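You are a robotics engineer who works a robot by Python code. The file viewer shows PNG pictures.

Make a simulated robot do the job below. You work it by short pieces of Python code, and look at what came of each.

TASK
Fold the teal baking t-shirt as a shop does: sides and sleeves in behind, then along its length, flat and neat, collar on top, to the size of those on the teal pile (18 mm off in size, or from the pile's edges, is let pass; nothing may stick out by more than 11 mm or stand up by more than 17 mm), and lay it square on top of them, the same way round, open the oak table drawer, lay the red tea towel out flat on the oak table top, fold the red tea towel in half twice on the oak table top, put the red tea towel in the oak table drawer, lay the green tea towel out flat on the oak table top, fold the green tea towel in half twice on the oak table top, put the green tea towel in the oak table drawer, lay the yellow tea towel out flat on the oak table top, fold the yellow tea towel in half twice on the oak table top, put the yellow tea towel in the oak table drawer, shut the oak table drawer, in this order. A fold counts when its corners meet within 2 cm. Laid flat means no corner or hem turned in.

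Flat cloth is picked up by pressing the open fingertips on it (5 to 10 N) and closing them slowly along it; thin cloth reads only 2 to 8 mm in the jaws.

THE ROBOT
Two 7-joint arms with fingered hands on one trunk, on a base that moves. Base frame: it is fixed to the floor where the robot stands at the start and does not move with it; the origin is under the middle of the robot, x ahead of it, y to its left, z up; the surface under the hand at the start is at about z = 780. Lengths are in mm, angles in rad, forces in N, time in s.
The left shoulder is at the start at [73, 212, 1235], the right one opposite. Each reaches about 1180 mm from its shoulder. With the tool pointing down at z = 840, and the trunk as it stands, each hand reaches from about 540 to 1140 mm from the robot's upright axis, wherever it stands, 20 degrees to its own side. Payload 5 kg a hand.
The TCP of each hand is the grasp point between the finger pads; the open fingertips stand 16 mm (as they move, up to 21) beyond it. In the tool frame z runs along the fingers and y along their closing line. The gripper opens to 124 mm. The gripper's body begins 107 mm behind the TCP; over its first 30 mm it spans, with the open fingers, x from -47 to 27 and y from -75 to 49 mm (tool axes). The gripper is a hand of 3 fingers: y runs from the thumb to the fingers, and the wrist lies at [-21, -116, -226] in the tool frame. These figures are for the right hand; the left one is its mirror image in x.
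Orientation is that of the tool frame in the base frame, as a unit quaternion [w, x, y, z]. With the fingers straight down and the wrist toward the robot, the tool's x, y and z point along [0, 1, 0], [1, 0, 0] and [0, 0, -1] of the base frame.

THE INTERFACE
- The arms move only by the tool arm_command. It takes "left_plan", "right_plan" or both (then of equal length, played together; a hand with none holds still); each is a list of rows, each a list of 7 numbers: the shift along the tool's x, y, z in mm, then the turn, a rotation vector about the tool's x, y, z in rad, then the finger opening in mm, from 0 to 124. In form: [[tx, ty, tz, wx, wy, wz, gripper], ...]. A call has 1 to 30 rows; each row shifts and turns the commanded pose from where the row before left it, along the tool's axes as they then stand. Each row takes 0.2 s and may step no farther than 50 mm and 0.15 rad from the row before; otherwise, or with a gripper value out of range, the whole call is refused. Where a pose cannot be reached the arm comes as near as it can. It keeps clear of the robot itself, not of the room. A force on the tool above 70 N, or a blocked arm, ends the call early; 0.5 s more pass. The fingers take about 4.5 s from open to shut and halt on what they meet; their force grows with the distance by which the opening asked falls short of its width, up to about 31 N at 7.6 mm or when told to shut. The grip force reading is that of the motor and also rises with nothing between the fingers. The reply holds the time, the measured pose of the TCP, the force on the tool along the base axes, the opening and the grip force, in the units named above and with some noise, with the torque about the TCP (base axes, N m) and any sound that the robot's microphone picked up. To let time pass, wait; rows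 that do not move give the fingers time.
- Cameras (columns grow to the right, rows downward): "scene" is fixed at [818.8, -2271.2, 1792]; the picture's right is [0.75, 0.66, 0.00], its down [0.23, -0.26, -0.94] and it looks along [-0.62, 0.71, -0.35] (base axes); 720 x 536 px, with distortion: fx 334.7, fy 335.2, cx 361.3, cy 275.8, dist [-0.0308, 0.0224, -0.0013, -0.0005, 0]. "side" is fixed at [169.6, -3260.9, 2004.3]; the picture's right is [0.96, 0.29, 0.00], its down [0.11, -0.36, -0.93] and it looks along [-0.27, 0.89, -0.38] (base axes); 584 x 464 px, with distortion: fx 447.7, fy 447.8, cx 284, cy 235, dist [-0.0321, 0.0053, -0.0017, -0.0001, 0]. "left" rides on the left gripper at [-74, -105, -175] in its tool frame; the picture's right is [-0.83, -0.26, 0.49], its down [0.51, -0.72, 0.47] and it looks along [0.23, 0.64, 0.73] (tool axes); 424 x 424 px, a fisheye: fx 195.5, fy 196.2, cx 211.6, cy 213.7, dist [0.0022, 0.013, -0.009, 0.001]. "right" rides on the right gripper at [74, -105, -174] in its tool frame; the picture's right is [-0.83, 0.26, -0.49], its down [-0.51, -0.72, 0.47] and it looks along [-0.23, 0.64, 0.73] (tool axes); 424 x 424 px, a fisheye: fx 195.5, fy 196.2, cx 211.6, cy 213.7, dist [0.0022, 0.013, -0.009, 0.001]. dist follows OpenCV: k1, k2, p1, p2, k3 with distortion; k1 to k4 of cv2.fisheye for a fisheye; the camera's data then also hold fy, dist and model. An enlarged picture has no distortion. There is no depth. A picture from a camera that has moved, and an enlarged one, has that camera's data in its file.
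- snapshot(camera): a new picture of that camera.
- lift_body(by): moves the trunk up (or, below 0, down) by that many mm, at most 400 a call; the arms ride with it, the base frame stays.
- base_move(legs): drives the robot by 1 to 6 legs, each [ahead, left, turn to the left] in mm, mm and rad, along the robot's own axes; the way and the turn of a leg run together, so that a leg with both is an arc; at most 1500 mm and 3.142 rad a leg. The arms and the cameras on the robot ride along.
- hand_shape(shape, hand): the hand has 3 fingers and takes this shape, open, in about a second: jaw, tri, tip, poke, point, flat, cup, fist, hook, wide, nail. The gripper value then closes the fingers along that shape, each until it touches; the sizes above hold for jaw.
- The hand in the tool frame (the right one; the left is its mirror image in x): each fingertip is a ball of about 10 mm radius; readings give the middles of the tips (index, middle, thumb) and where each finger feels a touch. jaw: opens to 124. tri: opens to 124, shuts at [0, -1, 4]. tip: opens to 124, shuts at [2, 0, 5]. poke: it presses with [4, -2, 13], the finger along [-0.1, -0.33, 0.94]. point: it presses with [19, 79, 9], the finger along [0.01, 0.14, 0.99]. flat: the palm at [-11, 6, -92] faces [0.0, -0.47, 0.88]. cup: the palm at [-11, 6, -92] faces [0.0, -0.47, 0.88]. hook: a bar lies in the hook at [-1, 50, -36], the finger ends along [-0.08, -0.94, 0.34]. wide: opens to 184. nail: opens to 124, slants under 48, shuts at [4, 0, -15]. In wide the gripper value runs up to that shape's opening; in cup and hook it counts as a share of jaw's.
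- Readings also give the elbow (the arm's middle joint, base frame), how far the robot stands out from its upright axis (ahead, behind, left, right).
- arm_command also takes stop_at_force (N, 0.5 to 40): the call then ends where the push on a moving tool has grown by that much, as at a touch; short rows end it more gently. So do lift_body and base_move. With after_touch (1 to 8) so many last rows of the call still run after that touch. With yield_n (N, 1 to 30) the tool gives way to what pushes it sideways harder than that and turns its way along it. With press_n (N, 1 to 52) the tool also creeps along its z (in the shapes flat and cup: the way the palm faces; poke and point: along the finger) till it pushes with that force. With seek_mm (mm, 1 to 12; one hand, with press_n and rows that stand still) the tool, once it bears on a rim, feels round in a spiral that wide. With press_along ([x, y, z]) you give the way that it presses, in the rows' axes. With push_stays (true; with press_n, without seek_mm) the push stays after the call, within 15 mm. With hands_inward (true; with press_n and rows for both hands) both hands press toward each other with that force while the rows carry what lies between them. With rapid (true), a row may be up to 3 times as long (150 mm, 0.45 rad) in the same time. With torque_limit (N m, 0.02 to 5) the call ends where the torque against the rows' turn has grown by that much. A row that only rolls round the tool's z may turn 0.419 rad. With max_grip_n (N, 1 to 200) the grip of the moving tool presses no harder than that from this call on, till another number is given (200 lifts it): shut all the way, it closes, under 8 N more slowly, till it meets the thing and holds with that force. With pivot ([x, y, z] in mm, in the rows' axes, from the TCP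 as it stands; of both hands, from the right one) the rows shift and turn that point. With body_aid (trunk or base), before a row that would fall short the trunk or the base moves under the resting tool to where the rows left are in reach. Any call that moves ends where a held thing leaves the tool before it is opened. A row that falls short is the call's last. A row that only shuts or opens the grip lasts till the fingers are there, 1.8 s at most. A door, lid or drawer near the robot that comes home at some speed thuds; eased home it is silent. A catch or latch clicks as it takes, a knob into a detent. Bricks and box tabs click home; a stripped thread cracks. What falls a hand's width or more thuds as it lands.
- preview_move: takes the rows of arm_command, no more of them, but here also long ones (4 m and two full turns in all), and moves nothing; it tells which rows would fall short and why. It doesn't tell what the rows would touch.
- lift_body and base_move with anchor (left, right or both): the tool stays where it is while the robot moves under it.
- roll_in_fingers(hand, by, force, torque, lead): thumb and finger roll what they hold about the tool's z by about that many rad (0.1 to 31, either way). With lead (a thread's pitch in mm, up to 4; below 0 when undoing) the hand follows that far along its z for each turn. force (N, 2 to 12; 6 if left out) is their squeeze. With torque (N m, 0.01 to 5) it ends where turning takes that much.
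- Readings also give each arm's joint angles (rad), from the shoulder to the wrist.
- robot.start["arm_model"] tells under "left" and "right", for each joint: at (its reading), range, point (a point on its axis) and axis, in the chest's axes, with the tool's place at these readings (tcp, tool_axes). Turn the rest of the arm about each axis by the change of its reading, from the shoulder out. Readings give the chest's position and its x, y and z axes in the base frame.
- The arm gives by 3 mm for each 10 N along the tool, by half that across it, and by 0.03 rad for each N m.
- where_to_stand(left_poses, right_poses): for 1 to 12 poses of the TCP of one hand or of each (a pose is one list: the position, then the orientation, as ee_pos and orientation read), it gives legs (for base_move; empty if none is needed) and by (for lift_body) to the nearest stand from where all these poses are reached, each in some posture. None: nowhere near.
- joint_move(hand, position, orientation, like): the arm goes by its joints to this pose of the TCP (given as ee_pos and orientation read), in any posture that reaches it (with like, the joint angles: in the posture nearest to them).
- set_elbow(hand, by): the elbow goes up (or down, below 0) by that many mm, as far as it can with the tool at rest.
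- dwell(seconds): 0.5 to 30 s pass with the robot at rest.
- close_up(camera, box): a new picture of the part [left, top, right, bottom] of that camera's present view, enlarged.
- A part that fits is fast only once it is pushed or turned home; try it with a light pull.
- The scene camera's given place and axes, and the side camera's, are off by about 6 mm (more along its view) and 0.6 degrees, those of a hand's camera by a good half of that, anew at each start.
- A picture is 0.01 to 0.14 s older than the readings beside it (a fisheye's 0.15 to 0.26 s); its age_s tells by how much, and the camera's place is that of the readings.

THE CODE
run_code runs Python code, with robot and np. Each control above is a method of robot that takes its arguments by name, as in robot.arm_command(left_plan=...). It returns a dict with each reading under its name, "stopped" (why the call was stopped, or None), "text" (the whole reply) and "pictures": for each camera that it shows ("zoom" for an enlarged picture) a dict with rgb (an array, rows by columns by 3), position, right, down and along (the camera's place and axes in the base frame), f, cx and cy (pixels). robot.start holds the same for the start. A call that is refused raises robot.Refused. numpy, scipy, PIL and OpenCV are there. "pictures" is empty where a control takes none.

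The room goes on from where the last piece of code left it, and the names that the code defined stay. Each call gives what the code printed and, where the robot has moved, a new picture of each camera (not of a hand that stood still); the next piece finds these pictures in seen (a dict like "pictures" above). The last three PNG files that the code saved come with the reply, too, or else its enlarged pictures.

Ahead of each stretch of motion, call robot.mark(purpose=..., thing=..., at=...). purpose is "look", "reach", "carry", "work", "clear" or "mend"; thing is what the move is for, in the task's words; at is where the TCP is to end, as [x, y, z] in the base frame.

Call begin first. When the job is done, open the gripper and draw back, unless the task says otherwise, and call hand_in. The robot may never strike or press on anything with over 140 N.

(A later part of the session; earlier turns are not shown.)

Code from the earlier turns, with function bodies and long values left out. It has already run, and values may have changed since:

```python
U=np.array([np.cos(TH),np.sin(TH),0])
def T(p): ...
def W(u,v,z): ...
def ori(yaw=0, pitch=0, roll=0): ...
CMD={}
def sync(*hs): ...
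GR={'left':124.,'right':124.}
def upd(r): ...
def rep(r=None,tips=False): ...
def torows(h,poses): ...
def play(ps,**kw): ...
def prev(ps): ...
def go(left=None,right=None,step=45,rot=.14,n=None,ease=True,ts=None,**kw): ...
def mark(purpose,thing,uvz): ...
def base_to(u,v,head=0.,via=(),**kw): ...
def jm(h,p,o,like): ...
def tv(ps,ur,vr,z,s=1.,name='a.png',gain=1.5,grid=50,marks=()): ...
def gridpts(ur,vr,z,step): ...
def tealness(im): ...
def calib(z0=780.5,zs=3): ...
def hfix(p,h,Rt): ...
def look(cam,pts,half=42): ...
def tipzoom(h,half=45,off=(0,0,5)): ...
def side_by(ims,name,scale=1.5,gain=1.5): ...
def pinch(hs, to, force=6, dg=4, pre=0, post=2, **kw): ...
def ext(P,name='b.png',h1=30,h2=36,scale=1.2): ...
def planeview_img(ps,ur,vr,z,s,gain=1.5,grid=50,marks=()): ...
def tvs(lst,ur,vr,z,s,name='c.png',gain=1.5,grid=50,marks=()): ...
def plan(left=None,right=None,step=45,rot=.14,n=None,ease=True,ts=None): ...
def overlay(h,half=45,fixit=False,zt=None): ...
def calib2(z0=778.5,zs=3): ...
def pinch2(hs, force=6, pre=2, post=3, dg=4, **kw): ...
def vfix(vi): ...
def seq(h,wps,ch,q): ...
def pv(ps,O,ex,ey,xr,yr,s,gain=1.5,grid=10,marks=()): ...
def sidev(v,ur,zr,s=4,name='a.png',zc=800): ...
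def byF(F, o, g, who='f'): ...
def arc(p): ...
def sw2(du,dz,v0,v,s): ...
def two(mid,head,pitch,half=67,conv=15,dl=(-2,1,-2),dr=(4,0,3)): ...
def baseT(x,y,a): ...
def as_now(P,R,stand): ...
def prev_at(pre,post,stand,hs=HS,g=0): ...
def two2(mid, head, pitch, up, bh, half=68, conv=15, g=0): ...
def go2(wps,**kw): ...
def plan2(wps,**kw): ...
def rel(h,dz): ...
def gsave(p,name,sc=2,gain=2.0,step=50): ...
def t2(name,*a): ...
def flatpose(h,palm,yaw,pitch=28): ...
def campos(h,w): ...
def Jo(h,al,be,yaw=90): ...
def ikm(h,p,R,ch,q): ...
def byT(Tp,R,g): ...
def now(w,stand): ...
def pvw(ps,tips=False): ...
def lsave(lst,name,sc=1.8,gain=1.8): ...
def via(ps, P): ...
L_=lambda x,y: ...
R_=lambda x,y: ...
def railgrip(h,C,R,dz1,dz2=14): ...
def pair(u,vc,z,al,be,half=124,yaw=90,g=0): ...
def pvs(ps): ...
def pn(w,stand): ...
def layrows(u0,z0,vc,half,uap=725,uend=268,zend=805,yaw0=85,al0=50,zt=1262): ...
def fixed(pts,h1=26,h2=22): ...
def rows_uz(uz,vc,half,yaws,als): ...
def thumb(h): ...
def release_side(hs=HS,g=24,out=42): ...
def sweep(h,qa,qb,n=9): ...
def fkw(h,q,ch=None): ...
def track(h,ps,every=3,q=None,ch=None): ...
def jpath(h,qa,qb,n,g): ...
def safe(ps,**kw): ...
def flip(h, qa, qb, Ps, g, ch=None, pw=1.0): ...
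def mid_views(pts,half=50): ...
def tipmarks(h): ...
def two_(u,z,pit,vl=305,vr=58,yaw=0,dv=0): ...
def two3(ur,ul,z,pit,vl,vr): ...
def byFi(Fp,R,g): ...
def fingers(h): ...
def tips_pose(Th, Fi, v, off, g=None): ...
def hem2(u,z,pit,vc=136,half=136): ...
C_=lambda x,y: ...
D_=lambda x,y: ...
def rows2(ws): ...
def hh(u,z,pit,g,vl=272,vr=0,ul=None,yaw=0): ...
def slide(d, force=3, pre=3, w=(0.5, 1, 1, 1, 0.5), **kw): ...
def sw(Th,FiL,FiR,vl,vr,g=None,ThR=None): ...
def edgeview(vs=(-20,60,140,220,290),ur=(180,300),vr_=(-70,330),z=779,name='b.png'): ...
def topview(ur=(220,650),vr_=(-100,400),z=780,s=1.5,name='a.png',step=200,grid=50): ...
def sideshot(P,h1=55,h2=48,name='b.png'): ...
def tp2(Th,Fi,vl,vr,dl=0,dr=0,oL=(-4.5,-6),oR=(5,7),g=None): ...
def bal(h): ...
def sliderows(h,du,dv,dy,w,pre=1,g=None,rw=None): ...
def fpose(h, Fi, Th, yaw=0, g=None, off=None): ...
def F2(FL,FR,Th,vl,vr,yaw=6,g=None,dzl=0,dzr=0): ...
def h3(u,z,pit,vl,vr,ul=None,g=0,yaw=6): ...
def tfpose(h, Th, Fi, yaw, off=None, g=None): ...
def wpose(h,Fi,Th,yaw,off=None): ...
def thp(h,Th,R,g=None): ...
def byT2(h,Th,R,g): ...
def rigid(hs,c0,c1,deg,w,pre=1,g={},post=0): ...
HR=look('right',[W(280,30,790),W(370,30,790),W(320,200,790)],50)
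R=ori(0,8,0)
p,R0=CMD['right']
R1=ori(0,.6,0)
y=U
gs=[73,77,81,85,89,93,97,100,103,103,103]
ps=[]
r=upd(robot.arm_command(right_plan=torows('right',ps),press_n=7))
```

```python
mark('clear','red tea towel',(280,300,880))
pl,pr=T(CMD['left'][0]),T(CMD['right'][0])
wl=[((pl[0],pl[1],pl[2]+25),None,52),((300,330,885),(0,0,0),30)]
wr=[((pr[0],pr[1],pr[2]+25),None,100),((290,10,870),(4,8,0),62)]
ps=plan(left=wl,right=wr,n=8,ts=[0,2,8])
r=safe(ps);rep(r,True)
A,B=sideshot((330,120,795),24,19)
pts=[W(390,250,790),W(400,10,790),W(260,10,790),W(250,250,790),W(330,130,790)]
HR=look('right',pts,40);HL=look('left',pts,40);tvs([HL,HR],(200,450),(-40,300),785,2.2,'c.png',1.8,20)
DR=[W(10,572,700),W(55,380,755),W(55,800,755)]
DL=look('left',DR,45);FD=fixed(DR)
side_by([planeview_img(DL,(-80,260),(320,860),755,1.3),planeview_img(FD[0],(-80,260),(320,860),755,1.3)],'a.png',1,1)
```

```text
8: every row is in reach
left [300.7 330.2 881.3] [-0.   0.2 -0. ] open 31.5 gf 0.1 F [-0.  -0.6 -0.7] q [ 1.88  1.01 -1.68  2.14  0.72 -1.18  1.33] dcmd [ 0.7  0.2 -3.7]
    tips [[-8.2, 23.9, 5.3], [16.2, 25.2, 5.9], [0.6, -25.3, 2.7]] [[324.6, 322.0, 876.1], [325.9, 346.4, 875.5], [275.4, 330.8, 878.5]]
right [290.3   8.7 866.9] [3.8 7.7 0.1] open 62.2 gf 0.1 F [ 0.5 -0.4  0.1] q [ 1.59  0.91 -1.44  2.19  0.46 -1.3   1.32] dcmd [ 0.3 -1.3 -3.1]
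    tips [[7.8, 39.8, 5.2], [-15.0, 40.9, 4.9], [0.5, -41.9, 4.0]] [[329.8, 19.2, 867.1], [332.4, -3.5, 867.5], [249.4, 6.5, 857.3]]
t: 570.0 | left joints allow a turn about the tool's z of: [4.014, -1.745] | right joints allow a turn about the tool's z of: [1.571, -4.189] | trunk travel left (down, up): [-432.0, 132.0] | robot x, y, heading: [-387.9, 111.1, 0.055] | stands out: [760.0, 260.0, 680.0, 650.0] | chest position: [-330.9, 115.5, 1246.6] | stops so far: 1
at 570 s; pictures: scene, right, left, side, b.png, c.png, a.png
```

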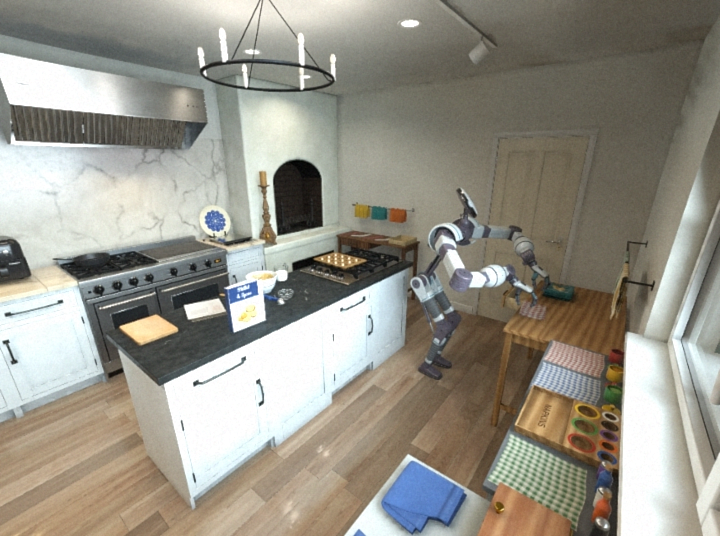

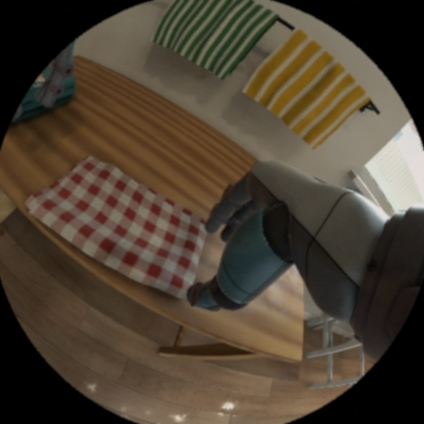

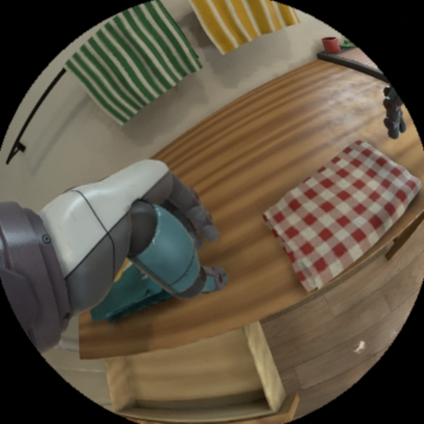

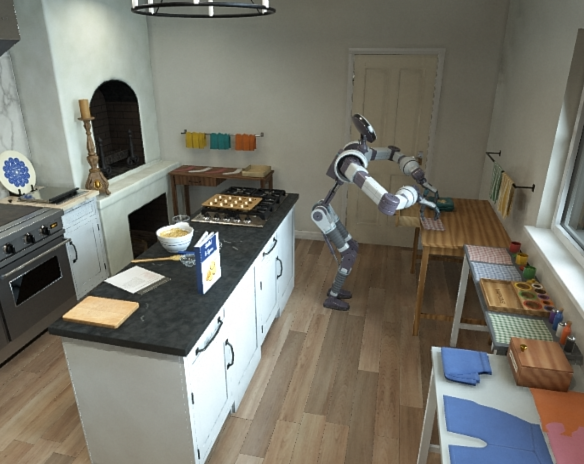

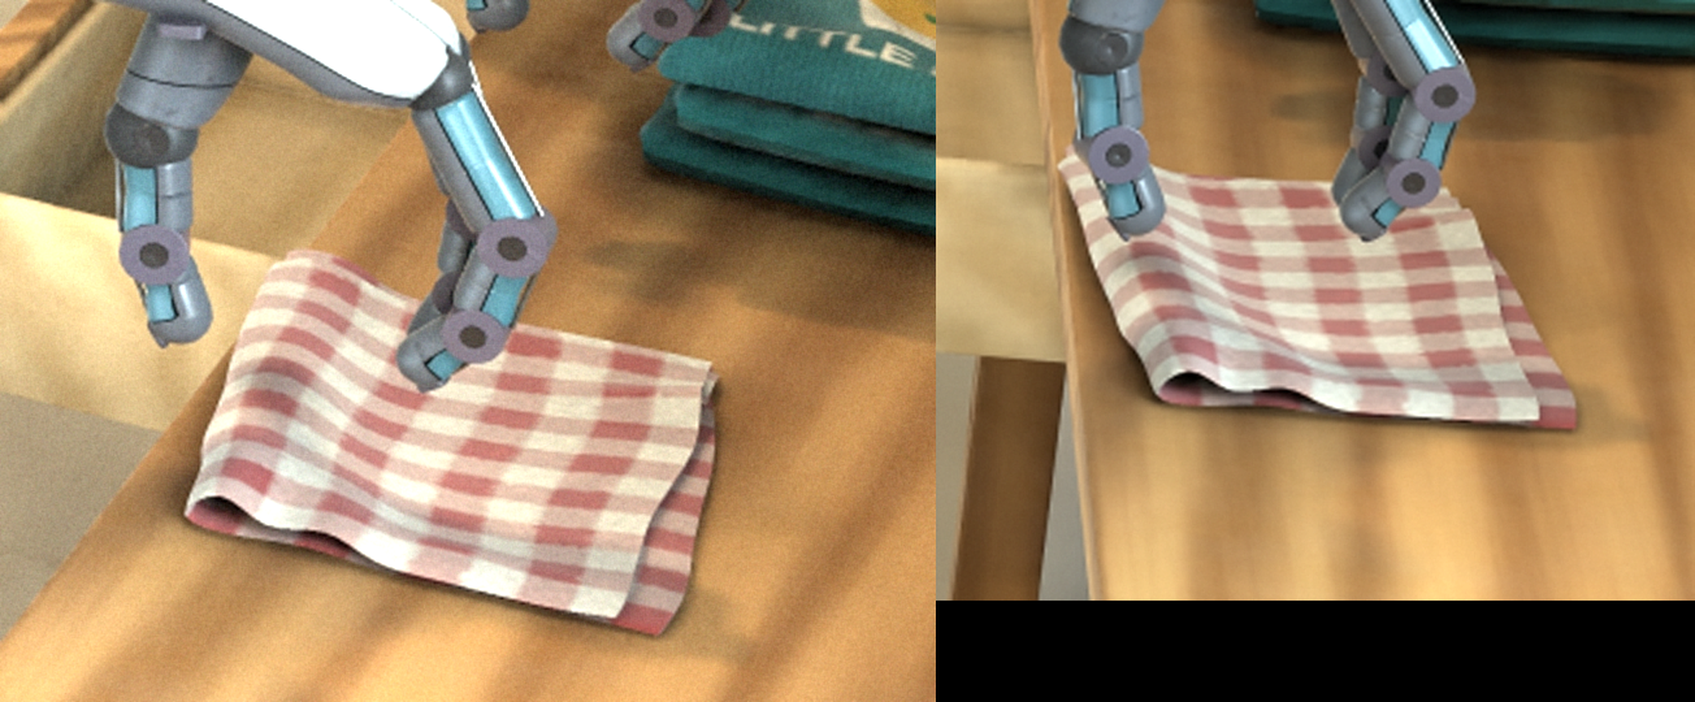

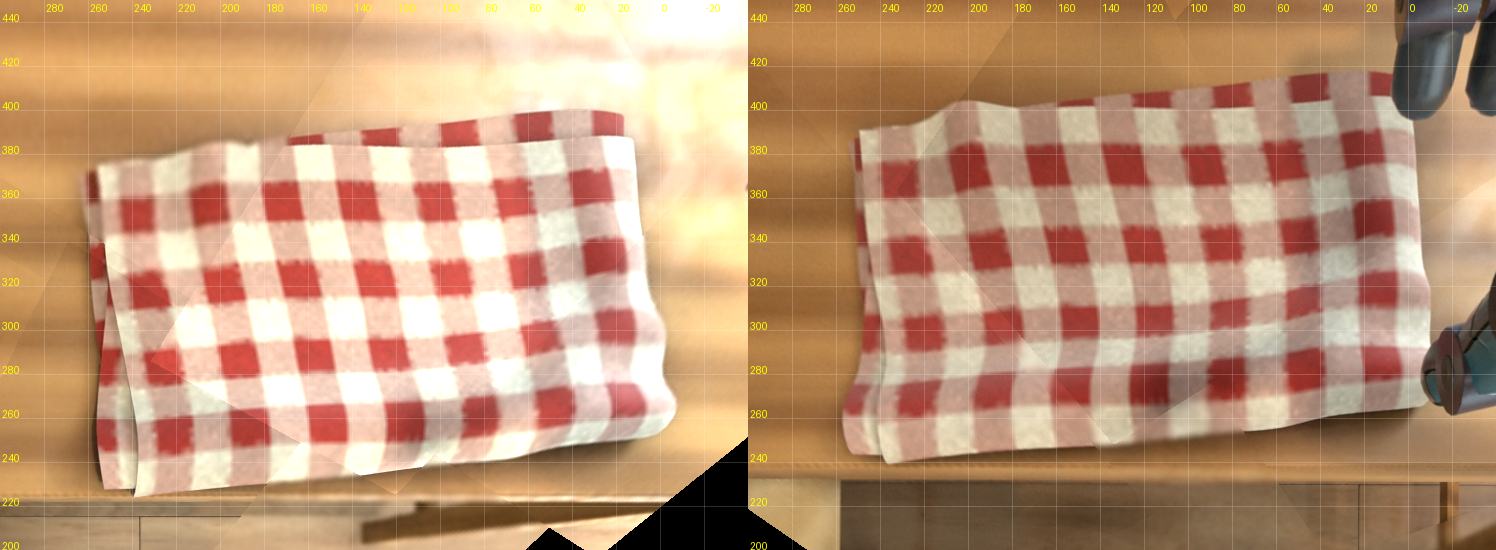

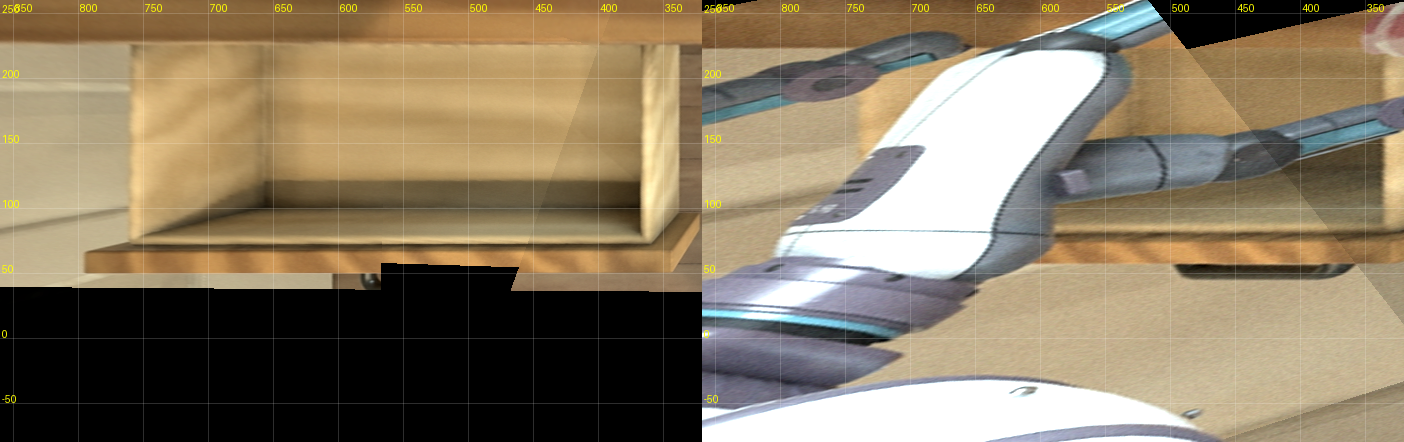

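```python
mark('mend','oak table drawer',(60,690,732))
w=[((200,470,880),(8,0,0),42),((85,660,830),(10,5,0),52),((64,690,785),(8,6,0),52),((62,690,729),(8,6,0),52)]
ps=plan(left=w+[((-62,690,729),(8,6,0),52)],n=22);print(pvs(ps));track('left',ps['left'],3)
```

```text
22: every row is in reach
    l [254. 393. 884.] [ 4. -0.  0.] [ 1.84  1.18 -1.66  2.25  0.7  -1.19  1.33] 0 [-100.  780. 1190.]
    l [201. 468. 880.] [ 8. -0.  0.] [ 1.79  1.39 -1.64  2.33  0.67 -1.13  1.32] 0 [-190.  810. 1200.]
    l [151. 551. 869.] [9. 2. 0.] [ 1.71  1.62 -1.65  2.36  0.6  -0.95  1.26] 0 [-290.  830. 1230.]
    l [104. 630. 845.] [10.  4.  0.] [ 1.64  1.8  -1.7   2.33  0.49 -0.72  1.25] 0 [-370.  820. 1260.]
    l [ 65. 689. 793.] [ 8.  6. -0.] [ 1.62  1.87 -1.86  2.22  0.25 -0.49  1.36] 0 [-410.  810. 1270.]
    l [ 53. 690. 729.] [ 8.  6. -0.] [ 1.65  1.79 -2.03  2.14 -0.07 -0.47  1.64] 0 [-380.  820. 1250.]
    l [-44. 690. 729.] [ 8.  6. -0.] [ 1.68  1.96 -2.18  2.23 -0.34 -0.42  1.77] 0 [-460.  800. 1270.]
    l [-62. 690. 729.] [ 8.  6. -0.] [ 1.68  1.99 -2.21  2.24 -0.39 -0.41  1.8 ] 0 [-470.  790. 1280.]
at 570 s; pictures: scene, side
```

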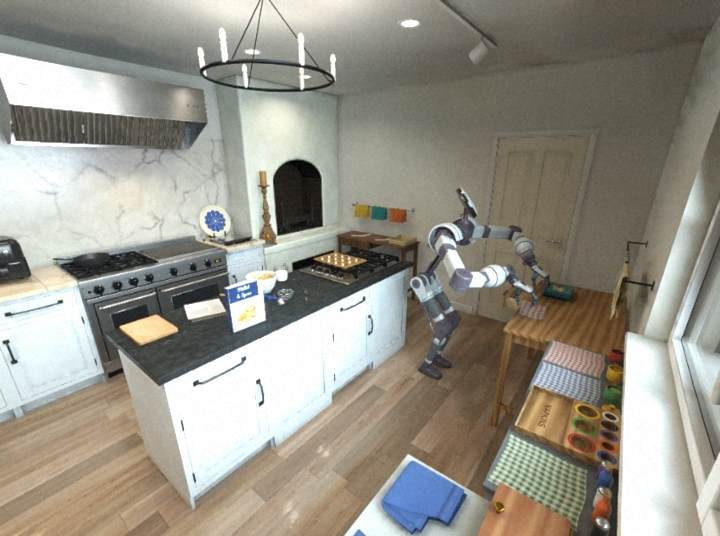

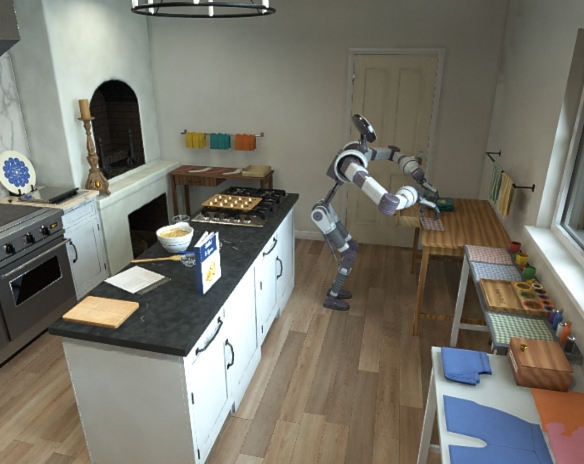

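```python
ps=plan(left=w[:3],n=12)
r=safe(ps);rep(r,True)
p=robot.snapshot(camera='left')['pictures']['left']
DL=look('left',[W(60,690,750)],70)
side_by([DL[0],DL[1],planeview_img(DL,(0,140),(600,800),755,2.5,grid=10)],'a.png',1.3,1.5)
A,B=sideshot((60,690,750),22,20)
```

```text
13: every row is in reach
left [ 65.2 690.3 780.7] [ 8.   6.  -0.3] open 50.4 gf 0.0 F [-0.3 -0.6 -0.7] q [ 1.78  1.87 -2.01  2.2   0.27 -0.48  1.3 ] dcmd [ 1.2  0.3 -4.3]
    tips [[-8.5, 35.0, 4.9], [16.4, 34.5, 4.9], [-0.5, -37.1, 4.2]] [[101.3, 686.7, 779.5], [97.4, 711.3, 779.4], [29.1, 684.7, 772.6]]
right [290.1   8.8 866.8] [3.8 7.7 0.1] open 61.6 gf 0.2 F [ 0.4 -0.5  0. ] q [ 1.59  0.91 -1.44  2.19  0.46 -1.3   1.32] dcmd [ 0.1 -1.2 -3.2]
    tips [[7.8, 39.8, 5.2], [-15.0, 40.9, 4.9], [-0.5, -41.7, 3.1]] [[329.6, 19.2, 867.0], [332.2, -3.5, 867.4], [249.3, 5.6, 858.1]]
t: 573.3 | left joints allow a turn about the tool's z of: [0.349, -2.094] | trunk travel left (down, up): [-432.0, 132.0] | robot x, y, heading: [-388.0, 111.1, 0.055] | stands out: [740.0, 260.0, 760.0, 650.0] | chest position: [-331.2, 115.2, 1246.9] | stops so far: 1
at 573 s; pictures: scene, left, side, a.png, b.png
```

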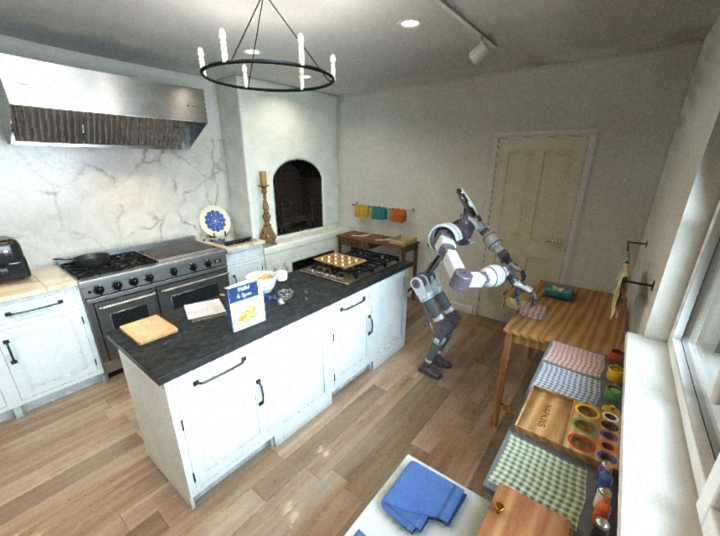

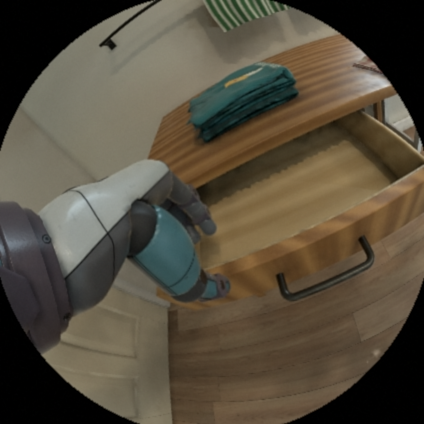

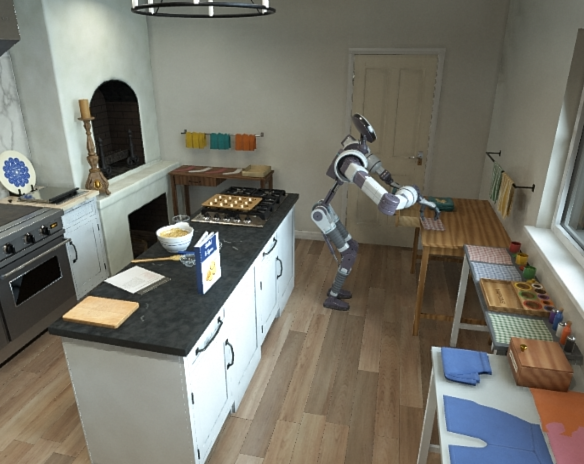

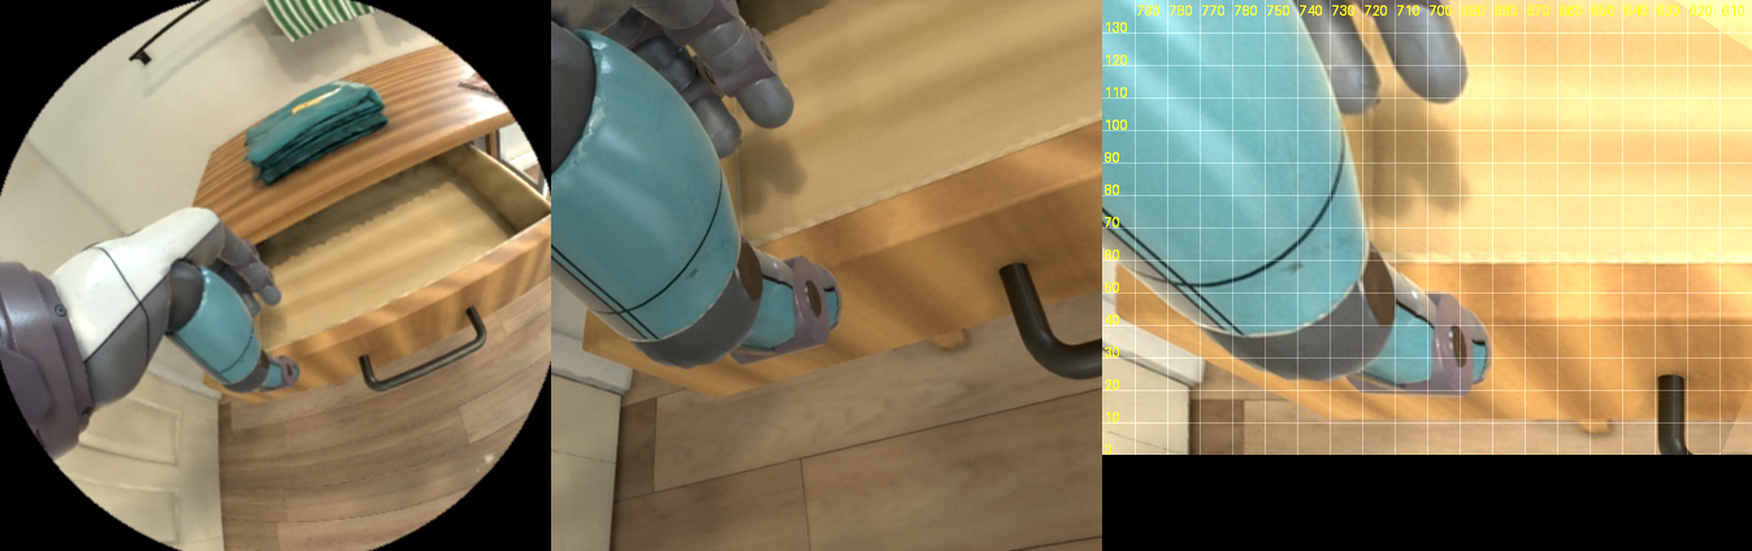

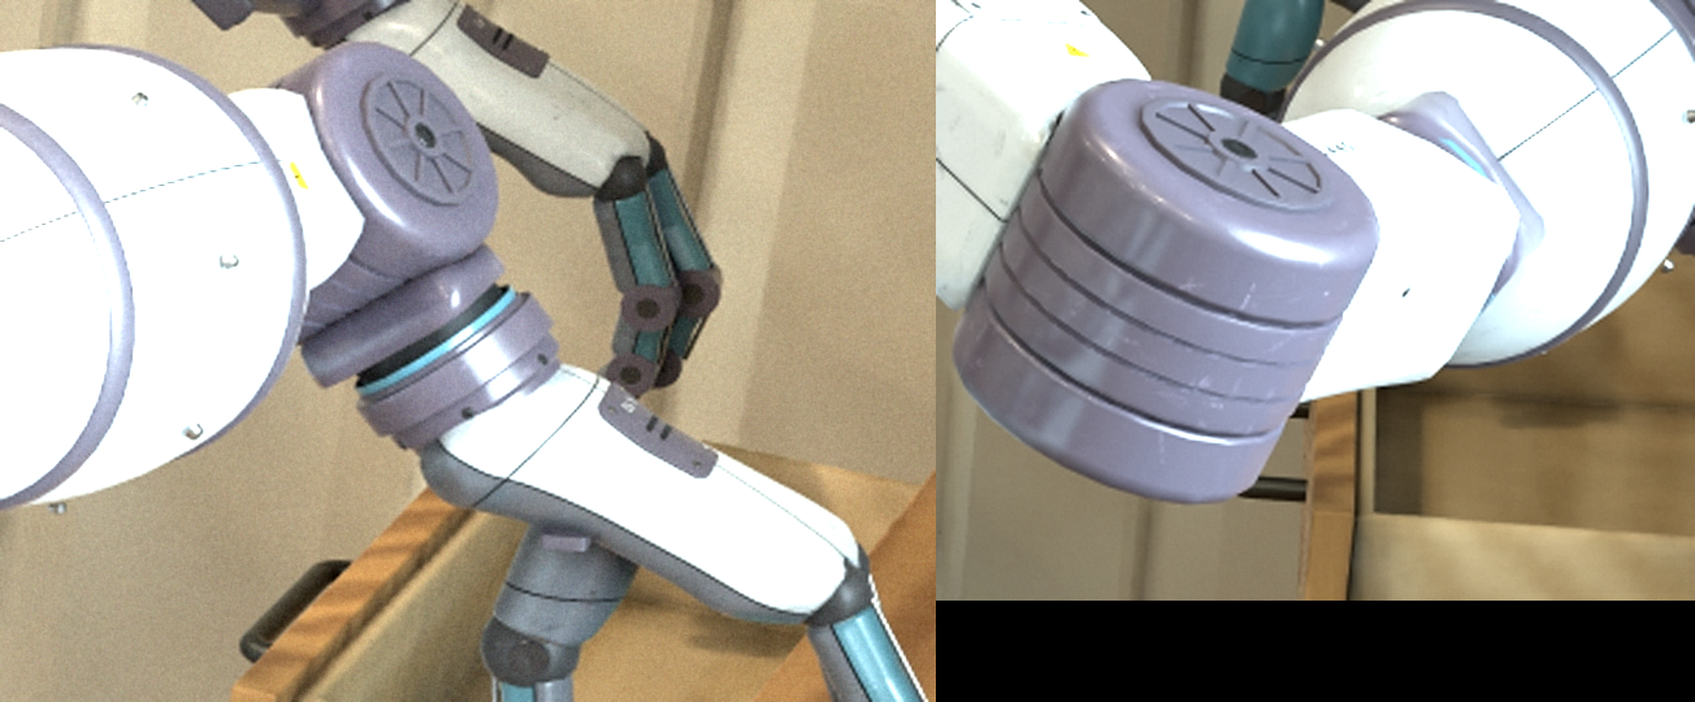

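```python
mark('mend','oak table drawer',(-85,690,731))
ps=plan(left=[((59,690,768),(8,6,0),60),((59,690,731),(8,6,0),60)],n=5,ease=False,ts=[0,2,5])
r=safe(ps,stop_at_force=6);rep(r,True)
if not r['stopped']:
    ps=plan(left=[((-62,690,731),(8,6,0),60)],n=9);r=safe(ps);rep(r,True)
    ps=plan(left=[((-92,690,731),(8,6,0),60)],n=6,ease=False);r=safe(ps,stop_at_force=5);rep(r,True)
A,B=sideshot((0,500,720),40,34)
```

```text
5: every row is in reach
left [ 60.3 691.2 726.9] [ 8.   5.9 -0.3] open 58.2 gf 0.0 F [-0.2 -0.3 -0.3] q [ 1.87  1.8  -2.2   2.13  0.04 -0.46  1.51] dcmd [ 1.3  1.2 -4.1]
    tips [[-8.6, 38.6, 5.4], [16.1, 39.7, 5.5], [-0.3, -39.8, 3.9]] [[100.1, 688.0, 725.6], [97.8, 712.6, 725.4], [21.5, 685.4, 718.9]]
right [290.2   9.  866.9] [3.8 7.7 0.1] open 61.6 gf 0.1 F [ 0.3 -0.4  0.1] q [ 1.59  0.91 -1.44  2.19  0.46 -1.3   1.32] dcmd [ 0.2 -1.  -3.1]
    tips [[7.8, 39.8, 5.2], [-15.0, 40.9, 4.9], [-0.5, -41.7, 3.1]] [[329.8, 19.5, 867.1], [332.3, -3.2, 867.5], [249.4, 5.8, 858.2]]
t: 575.9 | left joints allow a turn about the tool's z of: [0.524, -1.92] | trunk travel left (down, up): [-432.0, 132.0] | robot x, y, heading: [-388.0, 111.1, 0.055] | stands out: [740.0, 260.0, 760.0, 650.0] | chest position: [-331.2, 115.6, 1246.9] | stops so far: 1
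9: every row is in reach
left [-58.5 690.6 727.4] [ 7.7  6.2 -0.3] open 58.2 gf 0.1 F [4.4 0.6 1.4] q [ 1.88  2.06 -2.32  2.23 -0.16 -0.37  1.5 ] dcmd [ 3.5  0.6 -3.6]
    tips [[-8.3, 38.4, 5.0], [15.9, 39.3, 5.5], [-0.2, -40.5, 4.0]] [[-19.0, 687.5, 726.6], [-21.3, 711.7, 726.1], [-98.0, 685.0, 719.1]]
right [290.3   8.9 866.6] [3.8 7.6 0.1] open 61.6 gf 0.1 F [ 0.3 -0.5  0. ] q [ 1.59  0.91 -1.44  2.19  0.46 -1.3   1.32] dcmd [ 0.3 -1.1 -3.4]
    tips [[7.8, 39.8, 5.2], [-15.0, 40.9, 4.9], [-0.5, -41.7, 3.1]] [[329.9, 19.4, 866.7], [332.4, -3.3, 867.1], [249.5, 5.7, 858.0]]
t: 578.1 | left_touch: [-, [16.8, 32.0, 4.3], -] | left joints allow a turn about the tool's z of: [4.887, -1.92] | trunk travel left (down, up): [-432.0, 132.0] | robot x, y, heading: [-388.0, 111.2, 0.055] | stands out: [740.0, 260.0, 730.0, 650.0] | chest position: [-330.9, 115.5, 1246.5] | stops so far: 1
6: every row is in reach
left [-87.8 689.7 727.7] [ 7.6  6.2 -0.3] open 59.5 gf 0.0 F [ 7.5 -0.6  0.7] q [ 1.88  2.13 -2.35  2.25 -0.2  -0.33  1.49] dcmd [ 4.2 -0.3 -3.3]
    tips [[-8.4, 39.5, 5.1], [16.9, 41.6, 5.2], [-0.2, -40.5, 4.0]] [[-47.2, 686.7, 726.9], [-48.5, 712.0, 726.9], [-127.3, 684.2, 719.4]]
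right [290.4   8.7 866.7] [3.8 7.6 0.1] open 61.6 gf 0.1 F [ 0.3 -0.5  0. ] q [ 1.59  0.91 -1.44  2.19  0.46 -1.3   1.32] dcmd [ 0.4 -1.3 -3.3]
    tips [[7.8, 39.8, 5.2], [-15.0, 40.9, 4.9], [-0.5, -41.7, 3.1]] [[329.9, 19.2, 866.8], [332.5, -3.5, 867.2], [249.6, 5.5, 858.1]]
t: 579.6 | left_touch: [-, [16.8, 32.7, 4.3], -] | left joints allow a turn about the tool's z of: [4.887, -1.92] | trunk travel left (down, up): [-432.0, 132.0] | robot x, y, heading: [-388.0, 111.2, 0.055] | stands out: [740.0, 260.0, 720.0, 650.0] | chest position: [-330.8, 115.4, 1246.6] | stops so far: 1
at 580 s; pictures: scene, left, side, b.png
```

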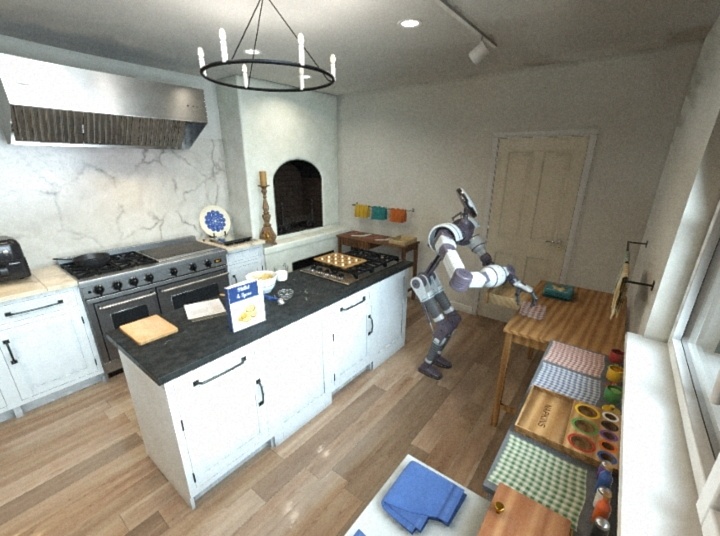

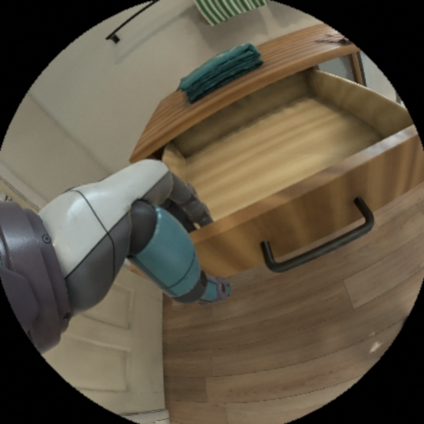

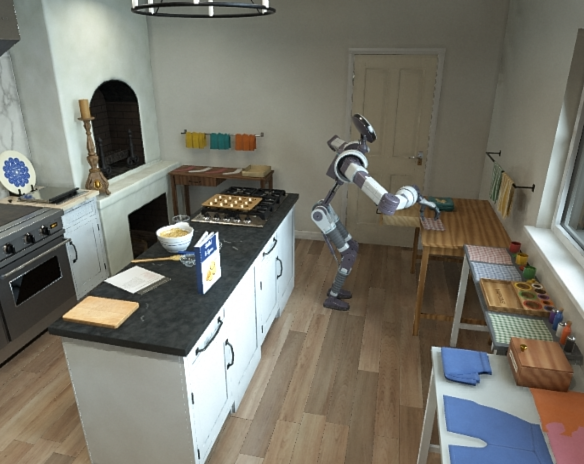

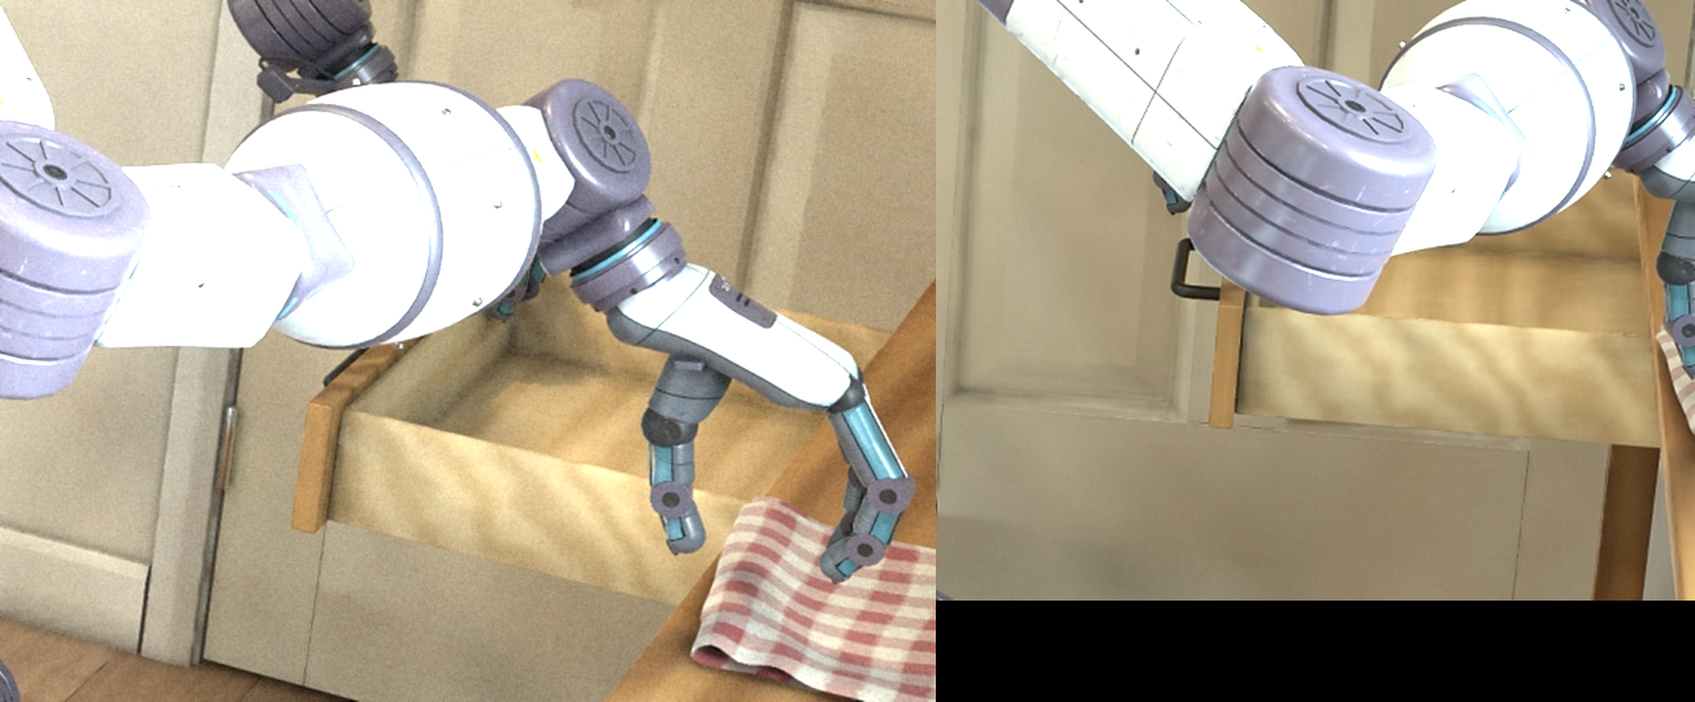

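```python
D1=look('left',[W(240,400,660),W(240,740,660),W(100,570,650),W(0,420,700)],45)
mark('reach','red tea towel',(245,126,780))
vl,vr=226,26
OFF={'left':np.array([-4.5,3,-3.5]),'right':np.array([5,-2,5.])}
wl=[((-80,690,740),(8,6,0),60),((-76,686,790),(8,6,0),60),((20,600,835),(8,3,0),60),((170,400,860),(2,8,0),58),fpose('left',(276,vl+8,850),(210,822),-5),fpose('left',(279,vl,812),(209,772),-6)]
ps=plan(left=wl,n=20);track('left',ps['left'],4)
n=len(ps['left']);pr=plan(right=[fpose('right',(298,vr,840),(212,806),6),fpose('right',(298,vr,812),(210,770),6)],n=7)['right']
ps['right']=[(CMD['right'][0],CMD['right'][1],GR['right'])]*(n-len(pr))+pr
r=safe(ps);rep(r,True)
lsave([D1[0]],'a.png',2.2,1.5)
side_by([tipzoom('left',90),tipzoom('right',90)],'c.png',1.5,1.8)
FX=topview((180,480),(-60,340),s=1.9,step=150,grid=20,name='b.png')
```

```text
l [-43. 658. 817.] [8. 5. 0.] [ 1.54  2.08 -1.91  2.41  0.06 -0.46  1.45] 0 [-490.  780. 1330.]
    l [ 65. 549. 846.] [ 6.  4. -0.] [ 1.51  1.77 -1.66  2.5   0.3  -0.83  1.41] 0 [-360.  820. 1270.]
    l [152. 431. 859.] [ 3.  7. -0.] [ 1.54  1.42 -1.56  2.48  0.34 -1.12  1.44] 0 [-210.  810. 1190.]
    l [222. 285. 851.] [-2. 17. -0.] [ 1.49  1.03 -1.54  2.39  0.1  -1.32  1.51] 0 [ -70.  740. 1090.]
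    l [237. 233. 792.] [-6. 30. -0.] [ 1.32  0.91 -1.59  2.26 -0.35 -1.28  1.61] 0 [ -60.  700. 1020.]
20: every row is in reach
left [239.1 232.7 788.1] [-6.1 29.7  0.1] open 59.5 gf 0.1 F [-0.  -0.6 -0.5] q [ 1.44  0.9  -1.73  2.25 -0.34 -1.3   1.7 ] dcmd [ 1.7 -0.2 -4.1]
    tips [[-9.1, 40.3, 5.0], [15.0, 39.8, 4.9], [-0.2, -41.0, 3.3]] [[275.4, 219.7, 803.7], [277.5, 243.7, 803.6], [205.3, 236.2, 764.9]]
right [256.6  18.7 797. ] [ 5.6 24.7  0.3] open 76.5 gf 0.1 F [ 0.3 -0.4  0.2] q [ 1.35  0.93 -1.52  2.24 -0.17 -1.21  1.54] dcmd [-0.6 -0.5 -2.8]
    tips [[8.4, 48.2, 4.8], [-15.2, 48.0, 5.6], [0.3, -48.8, 4.0]] [[301.4, 31.6, 812.8], [303.9, 8.1, 811.9], [214.1, 14.9, 773.0]]
t: 584.0 | left joints allow a turn about the tool's z of: [1.745, -1.92] | right joints allow a turn about the tool's z of: [1.745, -1.571] | trunk travel left (down, up): [-432.0, 132.0] | robot x, y, heading: [-388.0, 111.2, 0.055] | stands out: [700.0, 260.0, 640.0, 650.0] | chest position: [-331.1, 115.6, 1246.5] | stops so far: 1
at 584 s; pictures: scene, right, left, side, a.png, c.png, b.png
```

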